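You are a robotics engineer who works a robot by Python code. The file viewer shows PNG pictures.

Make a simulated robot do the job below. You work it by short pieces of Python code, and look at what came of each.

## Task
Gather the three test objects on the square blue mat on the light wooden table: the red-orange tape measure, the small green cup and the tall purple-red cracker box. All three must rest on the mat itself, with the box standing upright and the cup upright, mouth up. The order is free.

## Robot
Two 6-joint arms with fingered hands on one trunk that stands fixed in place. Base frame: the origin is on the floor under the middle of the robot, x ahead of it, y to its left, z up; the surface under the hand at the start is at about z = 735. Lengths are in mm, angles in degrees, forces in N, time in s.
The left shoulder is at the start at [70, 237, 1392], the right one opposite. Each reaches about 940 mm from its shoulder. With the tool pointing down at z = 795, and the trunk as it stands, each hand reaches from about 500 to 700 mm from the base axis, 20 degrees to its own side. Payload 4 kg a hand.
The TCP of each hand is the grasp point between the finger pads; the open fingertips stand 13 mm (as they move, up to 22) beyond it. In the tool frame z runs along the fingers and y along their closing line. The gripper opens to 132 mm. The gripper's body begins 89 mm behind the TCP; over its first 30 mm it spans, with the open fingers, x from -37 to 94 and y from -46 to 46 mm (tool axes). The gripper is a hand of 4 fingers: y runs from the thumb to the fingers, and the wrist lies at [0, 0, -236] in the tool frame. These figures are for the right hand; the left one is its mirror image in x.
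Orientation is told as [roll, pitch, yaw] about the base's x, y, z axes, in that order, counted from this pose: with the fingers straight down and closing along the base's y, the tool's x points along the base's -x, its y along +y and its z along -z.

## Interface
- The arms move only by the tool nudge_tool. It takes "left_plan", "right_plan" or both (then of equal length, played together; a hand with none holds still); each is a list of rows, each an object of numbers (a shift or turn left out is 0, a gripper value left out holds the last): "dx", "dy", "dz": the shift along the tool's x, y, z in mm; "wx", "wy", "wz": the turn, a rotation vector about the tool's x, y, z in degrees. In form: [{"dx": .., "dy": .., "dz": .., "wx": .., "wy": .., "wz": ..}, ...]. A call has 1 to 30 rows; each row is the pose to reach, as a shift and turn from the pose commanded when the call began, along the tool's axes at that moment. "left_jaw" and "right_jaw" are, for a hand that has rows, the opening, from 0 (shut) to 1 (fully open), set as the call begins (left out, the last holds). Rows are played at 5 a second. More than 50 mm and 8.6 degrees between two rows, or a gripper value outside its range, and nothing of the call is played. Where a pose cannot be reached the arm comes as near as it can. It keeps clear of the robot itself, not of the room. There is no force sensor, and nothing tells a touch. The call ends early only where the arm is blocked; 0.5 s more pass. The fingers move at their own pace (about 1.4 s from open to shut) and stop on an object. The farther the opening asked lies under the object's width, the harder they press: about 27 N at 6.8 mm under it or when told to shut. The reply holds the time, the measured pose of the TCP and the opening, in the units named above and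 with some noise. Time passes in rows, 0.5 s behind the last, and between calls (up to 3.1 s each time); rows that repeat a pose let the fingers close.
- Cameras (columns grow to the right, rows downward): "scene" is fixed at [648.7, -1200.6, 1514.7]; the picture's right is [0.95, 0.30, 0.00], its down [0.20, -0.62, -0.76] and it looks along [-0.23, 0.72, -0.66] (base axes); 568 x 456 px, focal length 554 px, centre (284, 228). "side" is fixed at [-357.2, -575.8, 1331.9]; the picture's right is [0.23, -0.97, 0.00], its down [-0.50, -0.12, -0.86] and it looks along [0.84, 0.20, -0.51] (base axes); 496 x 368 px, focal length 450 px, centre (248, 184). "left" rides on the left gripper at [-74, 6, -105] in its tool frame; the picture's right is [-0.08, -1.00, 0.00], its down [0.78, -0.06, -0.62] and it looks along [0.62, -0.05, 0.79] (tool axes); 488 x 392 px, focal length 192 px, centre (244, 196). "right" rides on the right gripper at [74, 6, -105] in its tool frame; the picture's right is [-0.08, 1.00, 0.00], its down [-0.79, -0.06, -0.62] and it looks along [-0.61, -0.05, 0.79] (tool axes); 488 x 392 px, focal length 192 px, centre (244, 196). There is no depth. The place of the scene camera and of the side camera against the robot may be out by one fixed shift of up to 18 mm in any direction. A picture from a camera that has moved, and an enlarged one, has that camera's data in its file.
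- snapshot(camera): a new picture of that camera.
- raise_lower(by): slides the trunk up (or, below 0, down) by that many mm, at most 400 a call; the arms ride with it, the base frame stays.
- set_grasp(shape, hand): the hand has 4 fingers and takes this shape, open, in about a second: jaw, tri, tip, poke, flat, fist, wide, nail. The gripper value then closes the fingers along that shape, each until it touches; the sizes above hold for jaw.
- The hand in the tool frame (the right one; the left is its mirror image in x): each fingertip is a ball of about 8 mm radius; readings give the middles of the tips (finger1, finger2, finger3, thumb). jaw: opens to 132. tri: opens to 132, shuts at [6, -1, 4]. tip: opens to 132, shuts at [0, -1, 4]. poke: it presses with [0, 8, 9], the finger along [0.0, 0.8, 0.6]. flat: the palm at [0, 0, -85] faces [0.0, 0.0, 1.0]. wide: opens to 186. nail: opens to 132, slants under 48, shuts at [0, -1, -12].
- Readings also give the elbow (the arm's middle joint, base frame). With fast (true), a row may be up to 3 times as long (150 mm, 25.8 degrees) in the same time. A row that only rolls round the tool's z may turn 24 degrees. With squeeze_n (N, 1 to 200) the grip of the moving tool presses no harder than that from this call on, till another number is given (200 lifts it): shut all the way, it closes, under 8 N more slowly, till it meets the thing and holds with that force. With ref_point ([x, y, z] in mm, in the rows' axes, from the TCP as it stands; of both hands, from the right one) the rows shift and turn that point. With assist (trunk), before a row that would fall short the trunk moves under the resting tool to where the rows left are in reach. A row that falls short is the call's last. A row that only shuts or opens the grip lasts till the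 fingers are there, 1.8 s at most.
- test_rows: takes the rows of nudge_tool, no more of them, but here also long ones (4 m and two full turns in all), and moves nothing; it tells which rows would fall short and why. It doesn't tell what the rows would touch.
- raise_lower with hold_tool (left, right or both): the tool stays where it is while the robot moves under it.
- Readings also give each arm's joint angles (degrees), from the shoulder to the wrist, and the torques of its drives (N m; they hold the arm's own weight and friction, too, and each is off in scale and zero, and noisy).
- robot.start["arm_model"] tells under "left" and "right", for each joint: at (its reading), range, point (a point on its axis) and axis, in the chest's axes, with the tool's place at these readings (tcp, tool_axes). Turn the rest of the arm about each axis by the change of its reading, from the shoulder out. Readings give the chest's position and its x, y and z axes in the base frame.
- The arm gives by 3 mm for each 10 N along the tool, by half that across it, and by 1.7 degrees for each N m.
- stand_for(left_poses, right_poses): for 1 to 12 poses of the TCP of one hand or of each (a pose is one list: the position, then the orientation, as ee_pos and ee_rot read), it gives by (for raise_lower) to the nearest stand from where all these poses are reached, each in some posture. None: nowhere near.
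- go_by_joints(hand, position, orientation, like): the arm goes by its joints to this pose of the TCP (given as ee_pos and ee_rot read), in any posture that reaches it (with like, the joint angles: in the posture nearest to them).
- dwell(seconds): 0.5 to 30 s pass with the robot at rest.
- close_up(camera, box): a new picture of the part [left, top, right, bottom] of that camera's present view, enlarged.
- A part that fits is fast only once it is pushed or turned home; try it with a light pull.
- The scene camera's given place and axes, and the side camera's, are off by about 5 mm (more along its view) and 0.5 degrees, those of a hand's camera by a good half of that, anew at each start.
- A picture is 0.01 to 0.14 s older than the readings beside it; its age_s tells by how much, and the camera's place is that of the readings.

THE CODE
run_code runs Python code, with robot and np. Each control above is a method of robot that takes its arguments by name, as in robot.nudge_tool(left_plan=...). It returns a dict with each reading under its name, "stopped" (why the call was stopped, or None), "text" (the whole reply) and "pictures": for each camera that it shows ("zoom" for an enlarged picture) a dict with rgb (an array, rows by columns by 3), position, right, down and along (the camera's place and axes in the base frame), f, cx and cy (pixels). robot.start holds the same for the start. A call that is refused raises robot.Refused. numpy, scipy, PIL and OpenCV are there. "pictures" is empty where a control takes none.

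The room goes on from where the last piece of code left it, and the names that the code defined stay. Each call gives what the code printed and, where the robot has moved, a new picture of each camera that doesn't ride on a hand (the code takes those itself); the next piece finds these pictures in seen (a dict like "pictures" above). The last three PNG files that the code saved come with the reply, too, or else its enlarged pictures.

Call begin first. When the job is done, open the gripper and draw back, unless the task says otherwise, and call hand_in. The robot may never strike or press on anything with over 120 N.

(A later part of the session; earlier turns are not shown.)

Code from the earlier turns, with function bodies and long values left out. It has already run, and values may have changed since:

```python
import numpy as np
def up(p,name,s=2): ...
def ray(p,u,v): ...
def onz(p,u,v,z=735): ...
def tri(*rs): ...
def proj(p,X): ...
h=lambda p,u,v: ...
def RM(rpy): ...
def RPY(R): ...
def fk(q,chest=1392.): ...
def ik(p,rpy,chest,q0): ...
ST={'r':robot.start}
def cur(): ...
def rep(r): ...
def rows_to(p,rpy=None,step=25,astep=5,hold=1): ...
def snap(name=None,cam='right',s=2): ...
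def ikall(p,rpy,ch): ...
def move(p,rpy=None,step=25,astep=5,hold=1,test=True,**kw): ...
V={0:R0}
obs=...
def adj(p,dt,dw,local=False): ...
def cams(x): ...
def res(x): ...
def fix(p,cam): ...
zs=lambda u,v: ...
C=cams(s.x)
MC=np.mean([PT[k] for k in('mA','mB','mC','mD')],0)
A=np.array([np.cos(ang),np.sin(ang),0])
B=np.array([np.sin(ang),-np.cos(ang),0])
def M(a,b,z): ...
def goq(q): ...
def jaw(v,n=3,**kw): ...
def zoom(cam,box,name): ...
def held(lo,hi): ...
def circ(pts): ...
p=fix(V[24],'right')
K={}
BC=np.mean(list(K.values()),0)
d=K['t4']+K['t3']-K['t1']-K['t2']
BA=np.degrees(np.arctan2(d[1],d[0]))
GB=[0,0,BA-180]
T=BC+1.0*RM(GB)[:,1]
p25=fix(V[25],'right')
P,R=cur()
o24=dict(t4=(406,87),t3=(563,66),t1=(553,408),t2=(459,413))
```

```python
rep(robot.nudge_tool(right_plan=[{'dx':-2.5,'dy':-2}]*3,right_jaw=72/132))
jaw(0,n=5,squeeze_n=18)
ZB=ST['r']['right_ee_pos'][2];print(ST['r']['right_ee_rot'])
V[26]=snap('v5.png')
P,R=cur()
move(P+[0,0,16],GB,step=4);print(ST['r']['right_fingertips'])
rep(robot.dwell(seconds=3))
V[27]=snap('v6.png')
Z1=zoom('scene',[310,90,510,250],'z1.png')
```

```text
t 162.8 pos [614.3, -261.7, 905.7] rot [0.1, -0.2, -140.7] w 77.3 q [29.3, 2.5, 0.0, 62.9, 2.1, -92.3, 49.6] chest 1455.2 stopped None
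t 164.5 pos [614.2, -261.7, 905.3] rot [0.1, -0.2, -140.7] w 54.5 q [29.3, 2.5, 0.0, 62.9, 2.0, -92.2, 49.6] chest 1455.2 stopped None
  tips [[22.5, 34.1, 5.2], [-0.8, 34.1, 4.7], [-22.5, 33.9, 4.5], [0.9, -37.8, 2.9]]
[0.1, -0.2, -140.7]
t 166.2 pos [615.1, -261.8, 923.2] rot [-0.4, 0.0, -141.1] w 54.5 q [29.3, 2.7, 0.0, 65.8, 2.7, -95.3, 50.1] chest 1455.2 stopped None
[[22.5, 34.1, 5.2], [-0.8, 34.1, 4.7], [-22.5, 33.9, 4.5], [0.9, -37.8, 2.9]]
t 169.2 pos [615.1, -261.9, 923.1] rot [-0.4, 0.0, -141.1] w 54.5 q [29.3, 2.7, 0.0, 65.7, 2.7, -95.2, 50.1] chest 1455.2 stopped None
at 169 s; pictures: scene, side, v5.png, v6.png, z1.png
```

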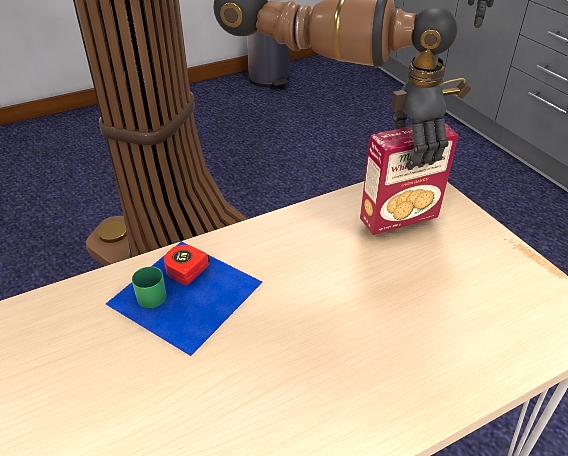

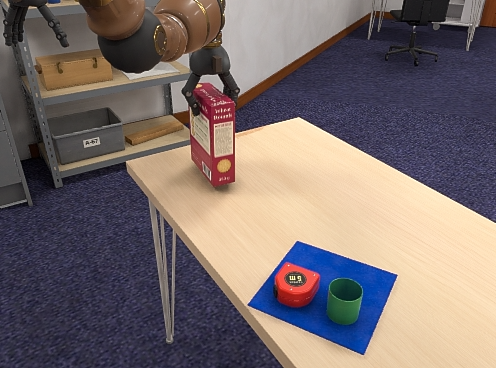

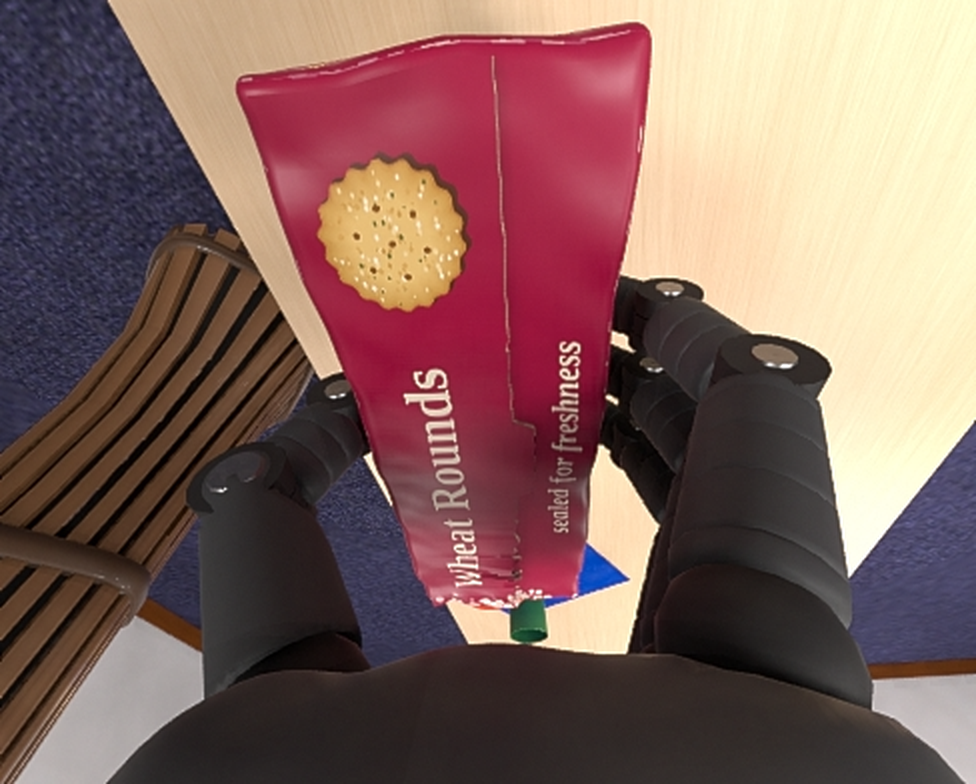

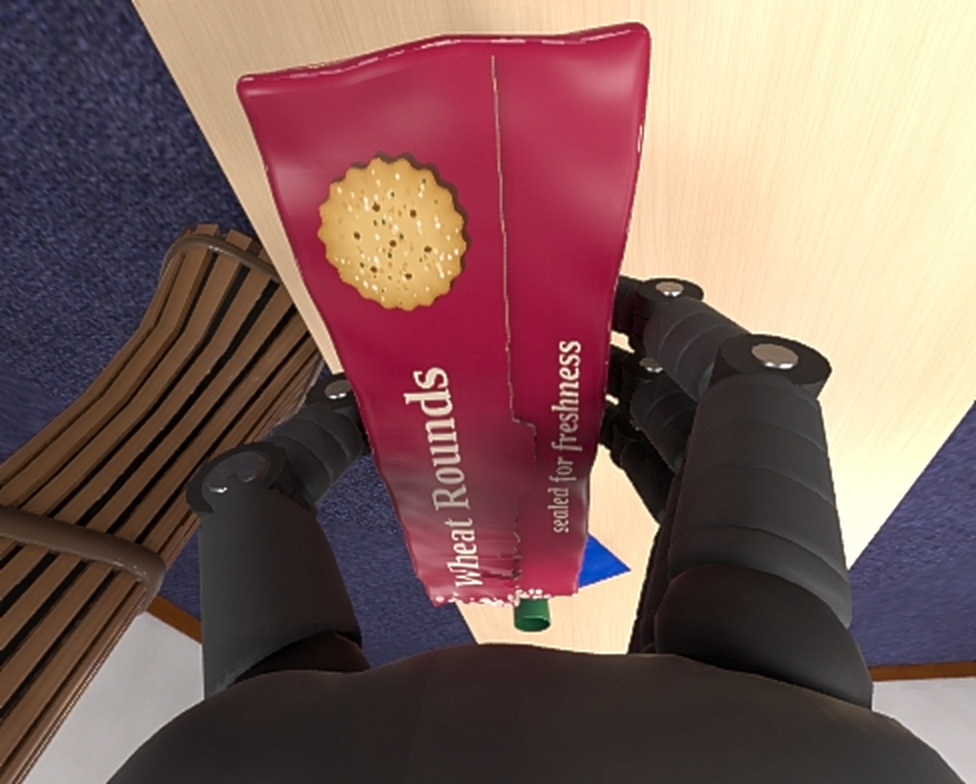

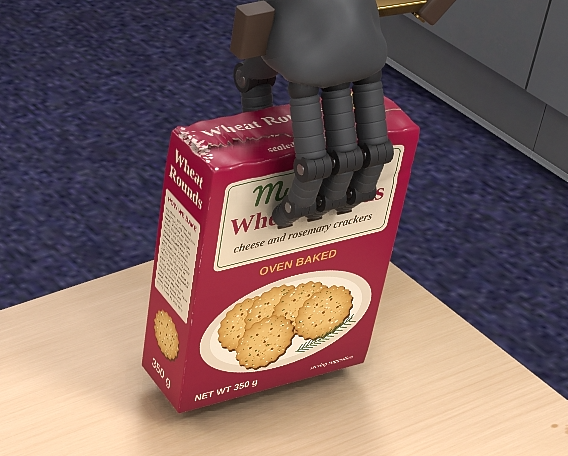

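```python
move([510,-450,923],[0,0,-125],step=12,astep=2);held(50,59)
GM=[0.1,-0.2,-106.4]
move(M(130,0,922),GM,step=12,astep=2);held(50,59)
move(M(51,0,919),GM,step=8,hold=2);held(50,59)
V[28]=snap('v5.png')
Z1=zoom('scene',[80,170,310,365],'z1.png')
Z2=zoom('side',[210,160,450,365],'z2.png')
```

```text
t 173.7 pos [507.7, -449.5, 921.1] rot [0.0, 0.1, -124.9] w 54.5 q [12.3, 28.9, 0.0, 81.5, 28.4, -94.7, 30.9] chest 1456.0 stopped None
t 178.2 pos [388.1, -613.9, 921.3] rot [0.4, -0.3, -106.6] w 54.5 q [-10.2, 57.7, 0.0, 80.6, 59.1, -74.5, 8.4] chest 1456.0 stopped None
t 181.2 pos [308.4, -594.8, 919.1] rot [0.0, -0.2, -106.1] w 54.5 q [-39.6, 77.5, 0.0, 94.0, 74.0, -51.4, 21.3] chest 1456.0 stopped None
at 181 s; pictures: scene, side, v5.png, z1.png, z2.png
```

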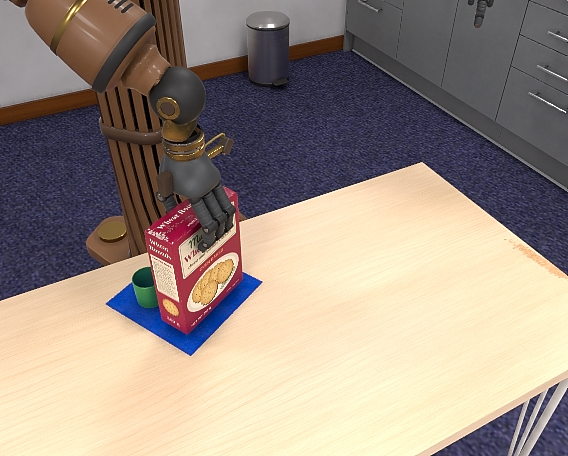

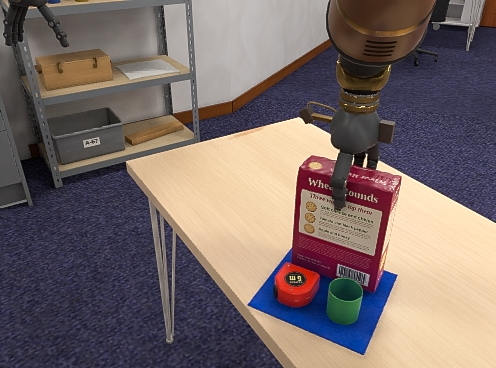

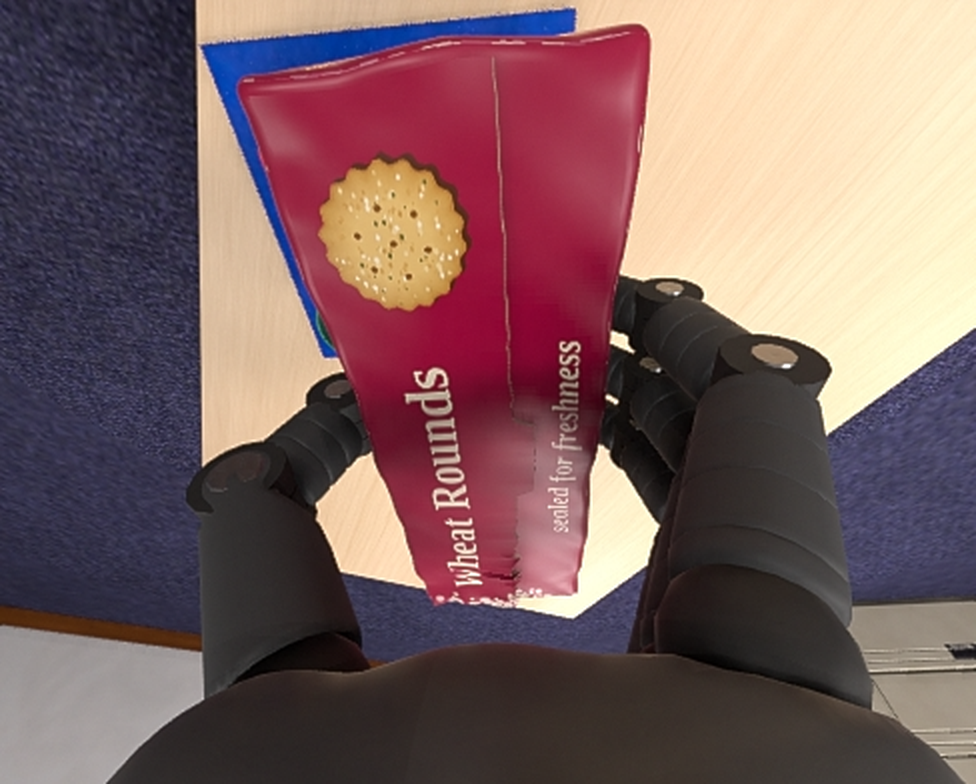

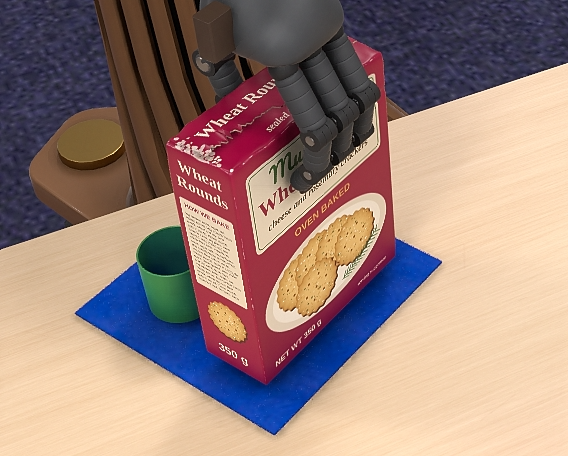

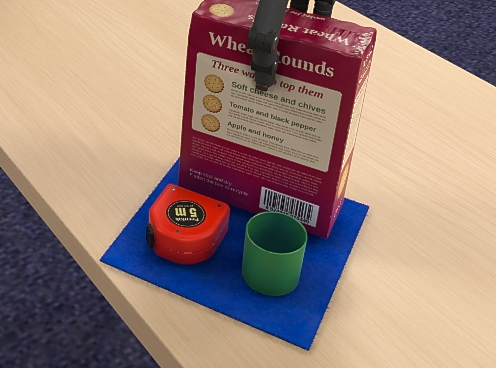

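```python
ab=lambda X:(round(float((X-MC)@A),1),round(float((X-MC)@B),1))
print([ab(onz(Z1,*uv,750)) for uv in[(266,385),(395,256),(206,350)]],[ab(onz(Z2,*uv,750)) for uv in[(329,238),(342,203)]])
print('mat',[ab(onz(Z1,*uv,738)) for uv in[(275,434),(442,262),(74,314)]])
move(M(51,0,912),GM,step=4);held(50,59)
move(M(51,0,907),GM,step=2.5,hold=2);held(50,59)
V[29]=snap('v5.png')
Z1=zoom('scene',[120,260,260,372],'z1.png')
for pp,rr in[(M(51,-40,935),GM),(M(51,-110,965),GM),(M(60,-130,985),GM),(M(120,-140,1000),GM)]:
    print(pp,ikall(pp,rr,1456)[1])
```

```text
[(76.8, 80.3), (75.7, -77.7), (17.3, 80.6)] [(22.7, 82.7), (79.3, 80.0)]
mat [(104.2, 103.7), (104.3, -102.9), (-102.3, 105.3)]
t 182.3 pos [311.6, -593.2, 913.9] rot [0.0, -0.1, -106.7] w 54.5 q [-36.2, 73.4, 0.0, 93.2, 71.1, -54.8, 20.5] chest 1456.0 stopped None
t 183.8 pos [308.2, -593.1, 908.0] rot [0.3, -0.6, -106.2] w 54.5 q [-35.2, 71.5, 0.0, 93.0, 68.8, -55.7, 20.0] chest 1457.5 stopped None
[ 320.9 -554.7  935. ] (array([-37.5,  77. ,   0. , 100.7,  69.2, -55.6,  29.2]), 0.0, array([  45.2, -585.8, 1373.2]))
[ 340.9 -487.6  965. ] (array([-29.5,  70.4,   0. , 110.9,  61.1, -69.3,  37.6]), 0.0, array([  37.8, -574.3, 1336.5]))
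[ 355.2 -471.   985. ] (array([-24.6,  67.9,   0. , 113.3,  60.2, -75.7,  38.7]), 0.0, array([  41.8, -568.7, 1320.7]))
[ 415.6 -478.6 1000. ] (array([ -6.8,  53.6,   0. , 105.1,  52.9, -92.3,  28.5]), 0.0, array([  75.7, -525. , 1241.3]))
at 184 s; pictures: scene, side, v5.png, z1.png
```

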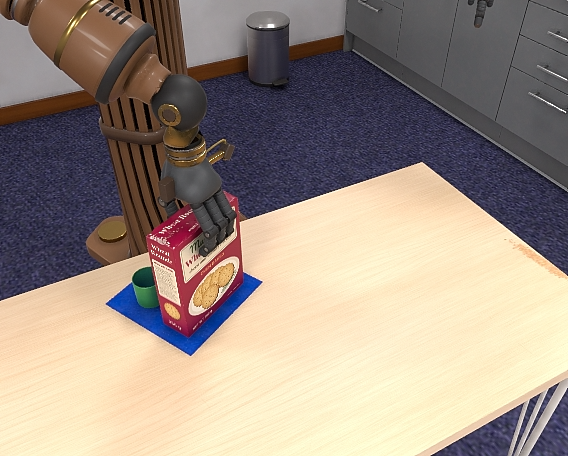

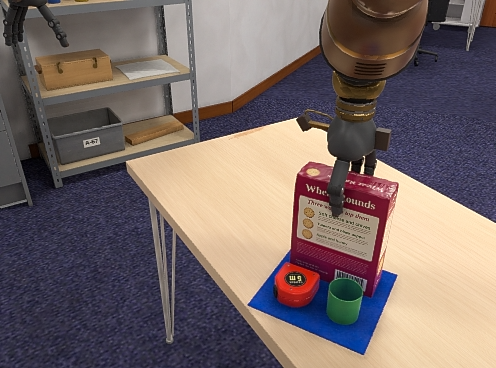

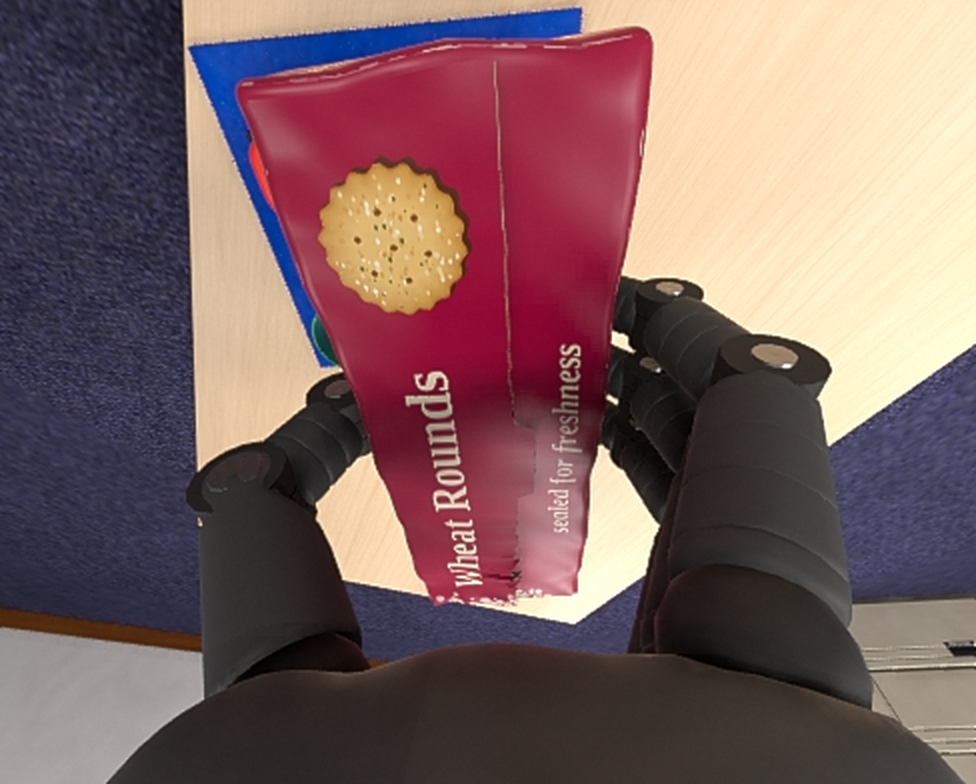

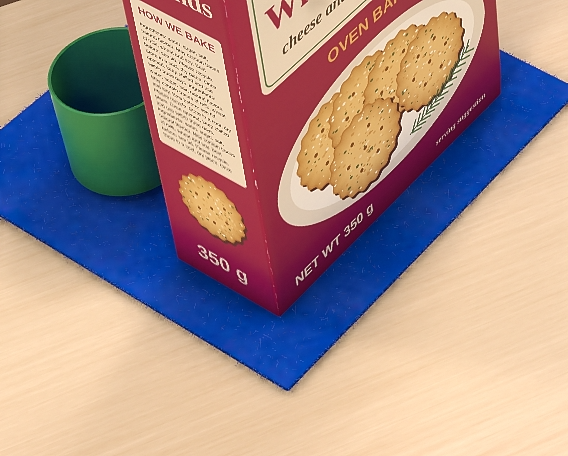

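```python
jaw(62/132,n=4)
jaw(120/132,n=5)
V[30]=snap('v5.png')
move(M(51,-40,932),GM,step=8)
move(M(51,-110,965),GM,step=10)
move(M(60,-135,990),GM,step=12)
move(M(180,-150,1030),GM,step=20)
V[31]=snap('v6.png')
```

```text
t 185.2 pos [307.9, -592.1, 905.2] rot [0.2, -0.7, -106.1] w 61.4 q [-34.9, 70.9, 0.0, 92.9, 68.3, -56.1, 19.8] chest 1457.4 stopped None
  tips [[23.1, 37.9, 4.3], [1.0, 38.3, 5.0], [-23.2, 38.2, 5.1], [0.7, -41.1, 3.0]]
t 187.2 pos [307.9, -592.2, 905.3] rot [0.2, -0.7, -106.1] w 119.9 q [-34.9, 70.9, 0.0, 92.9, 68.3, -56.1, 19.8] chest 1457.4 stopped None
  tips [[23.2, 67.9, 4.3], [0.5, 68.1, 4.4], [-23.1, 67.3, 5.2], [0.0, -69.6, 4.1]]
t 189.3 pos [319.0, -553.9, 932.7] rot [0.4, 0.1, -106.5] w 119.9 q [-38.6, 77.6, 0.0, 100.8, 69.6, -54.1, 29.7] chest 1457.4 stopped None
t 191.7 pos [342.6, -488.6, 963.6] rot [0.0, -0.2, -106.6] w 119.9 q [-28.7, 69.5, 0.0, 110.4, 60.9, -70.1, 37.1] chest 1457.4 stopped None
t 193.4 pos [356.8, -467.9, 990.8] rot [0.0, -0.2, -106.2] w 119.9 q [-24.7, 69.2, 0.0, 114.4, 61.0, -75.9, 39.7] chest 1457.4 stopped None
t 195.6 pos [473.3, -483.5, 1030.9] rot [-0.1, -0.2, -106.2] w 119.9 q [8.1, 45.3, 0.0, 97.2, 46.1, -103.3, 21.4] chest 1457.4 stopped None
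at 196 s; pictures: scene, side, v5.png, v6.png
```

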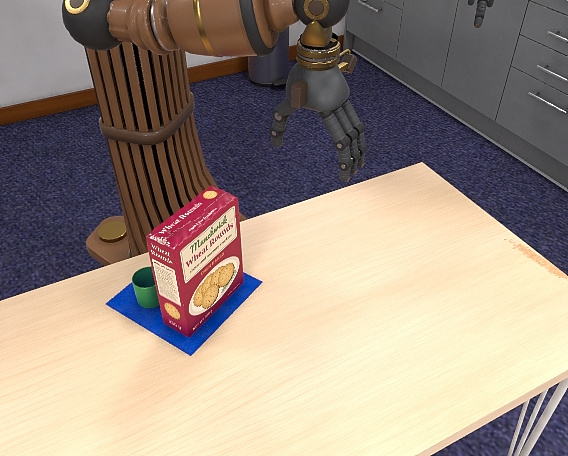

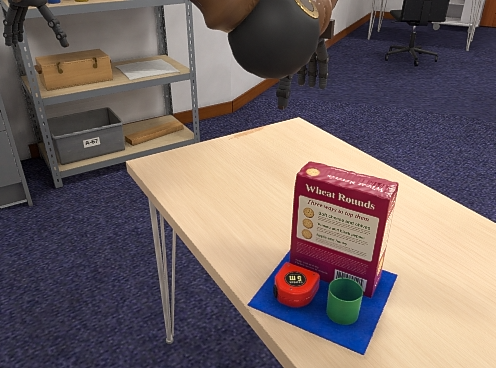

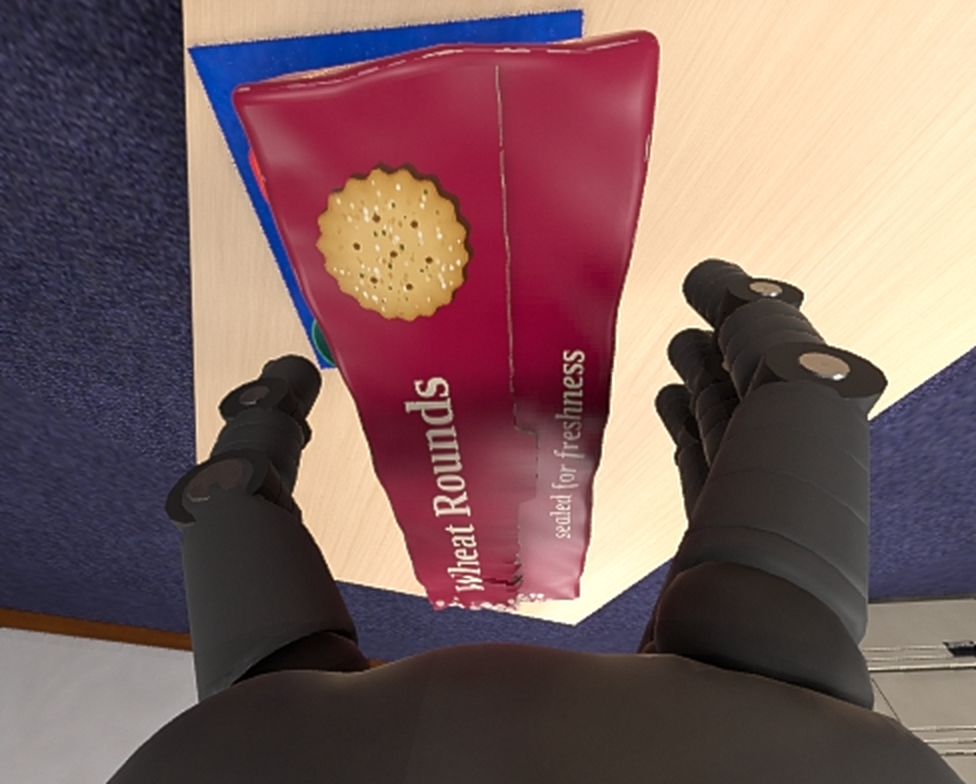

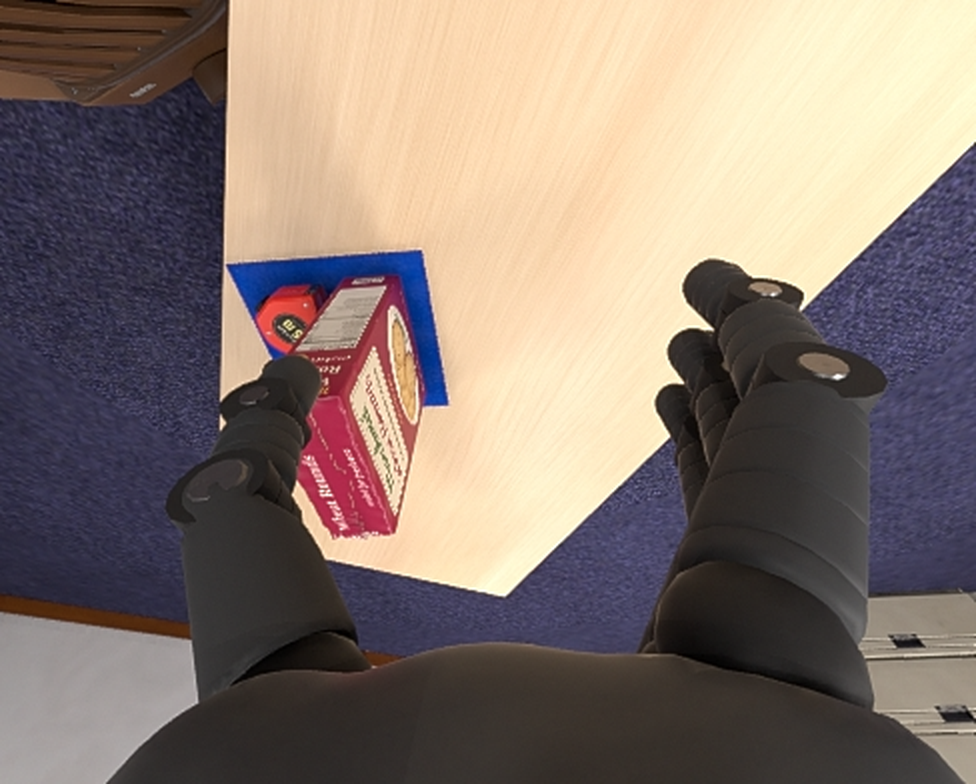

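```python
jaw(1.0,n=3)
rep(robot.dwell(seconds=4))
Z1=zoom('scene',[80,175,310,365],'z1.png')
Z2=zoom('side',[200,150,480,362],'z2.png')
```

```text
t 196.5 pos [473.2, -483.4, 1031.0] rot [0.0, -0.2, -106.2] w 132.1 q [8.0, 45.3, 0.0, 97.3, 46.1, -103.2, 21.5] chest 1457.4 stopped None
  tips [[22.5, 74.2, 4.6], [0.0, 74.2, 5.3], [-24.0, 73.2, 4.8], [-0.1, -75.8, 2.9]]
t 200.5 pos [473.2, -483.4, 1031.0] rot [0.0, -0.2, -106.2] w 132.1 q [8.0, 45.3, 0.0, 97.3, 46.1, -103.2, 21.4] chest 1457.4 stopped None
at 201 s; pictures: scene, side, z1.png, z2.png
```

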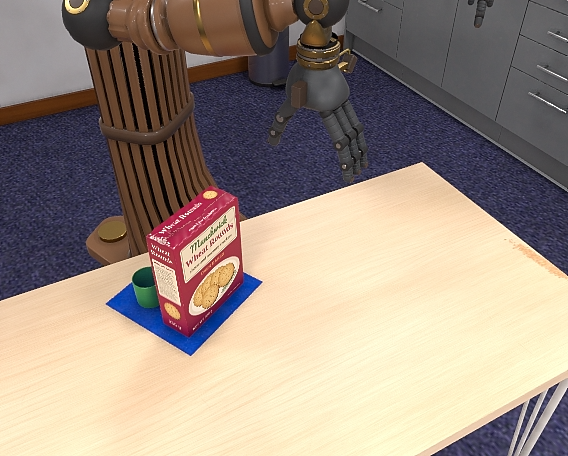

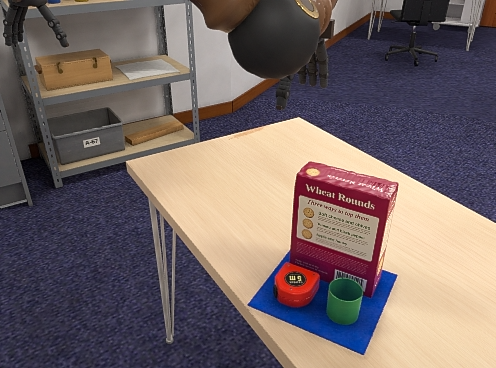

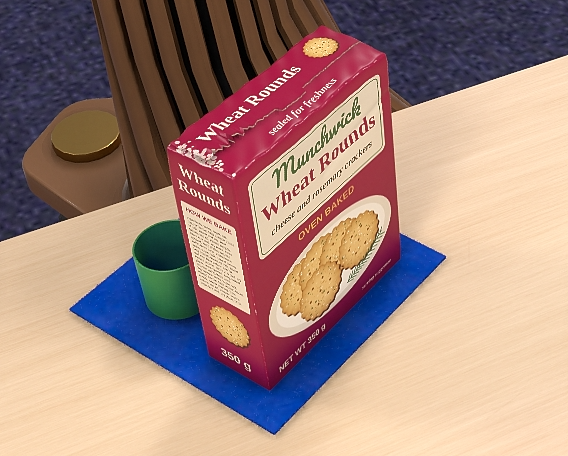

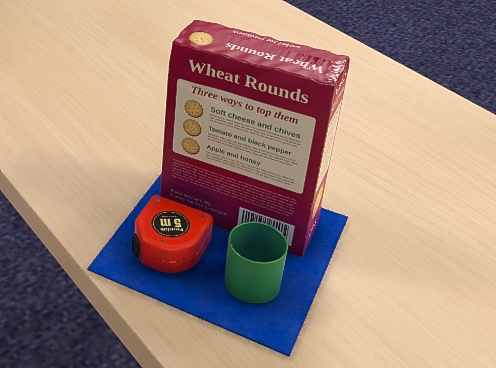

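Request:
hand_in()

```text
Handed in.
```

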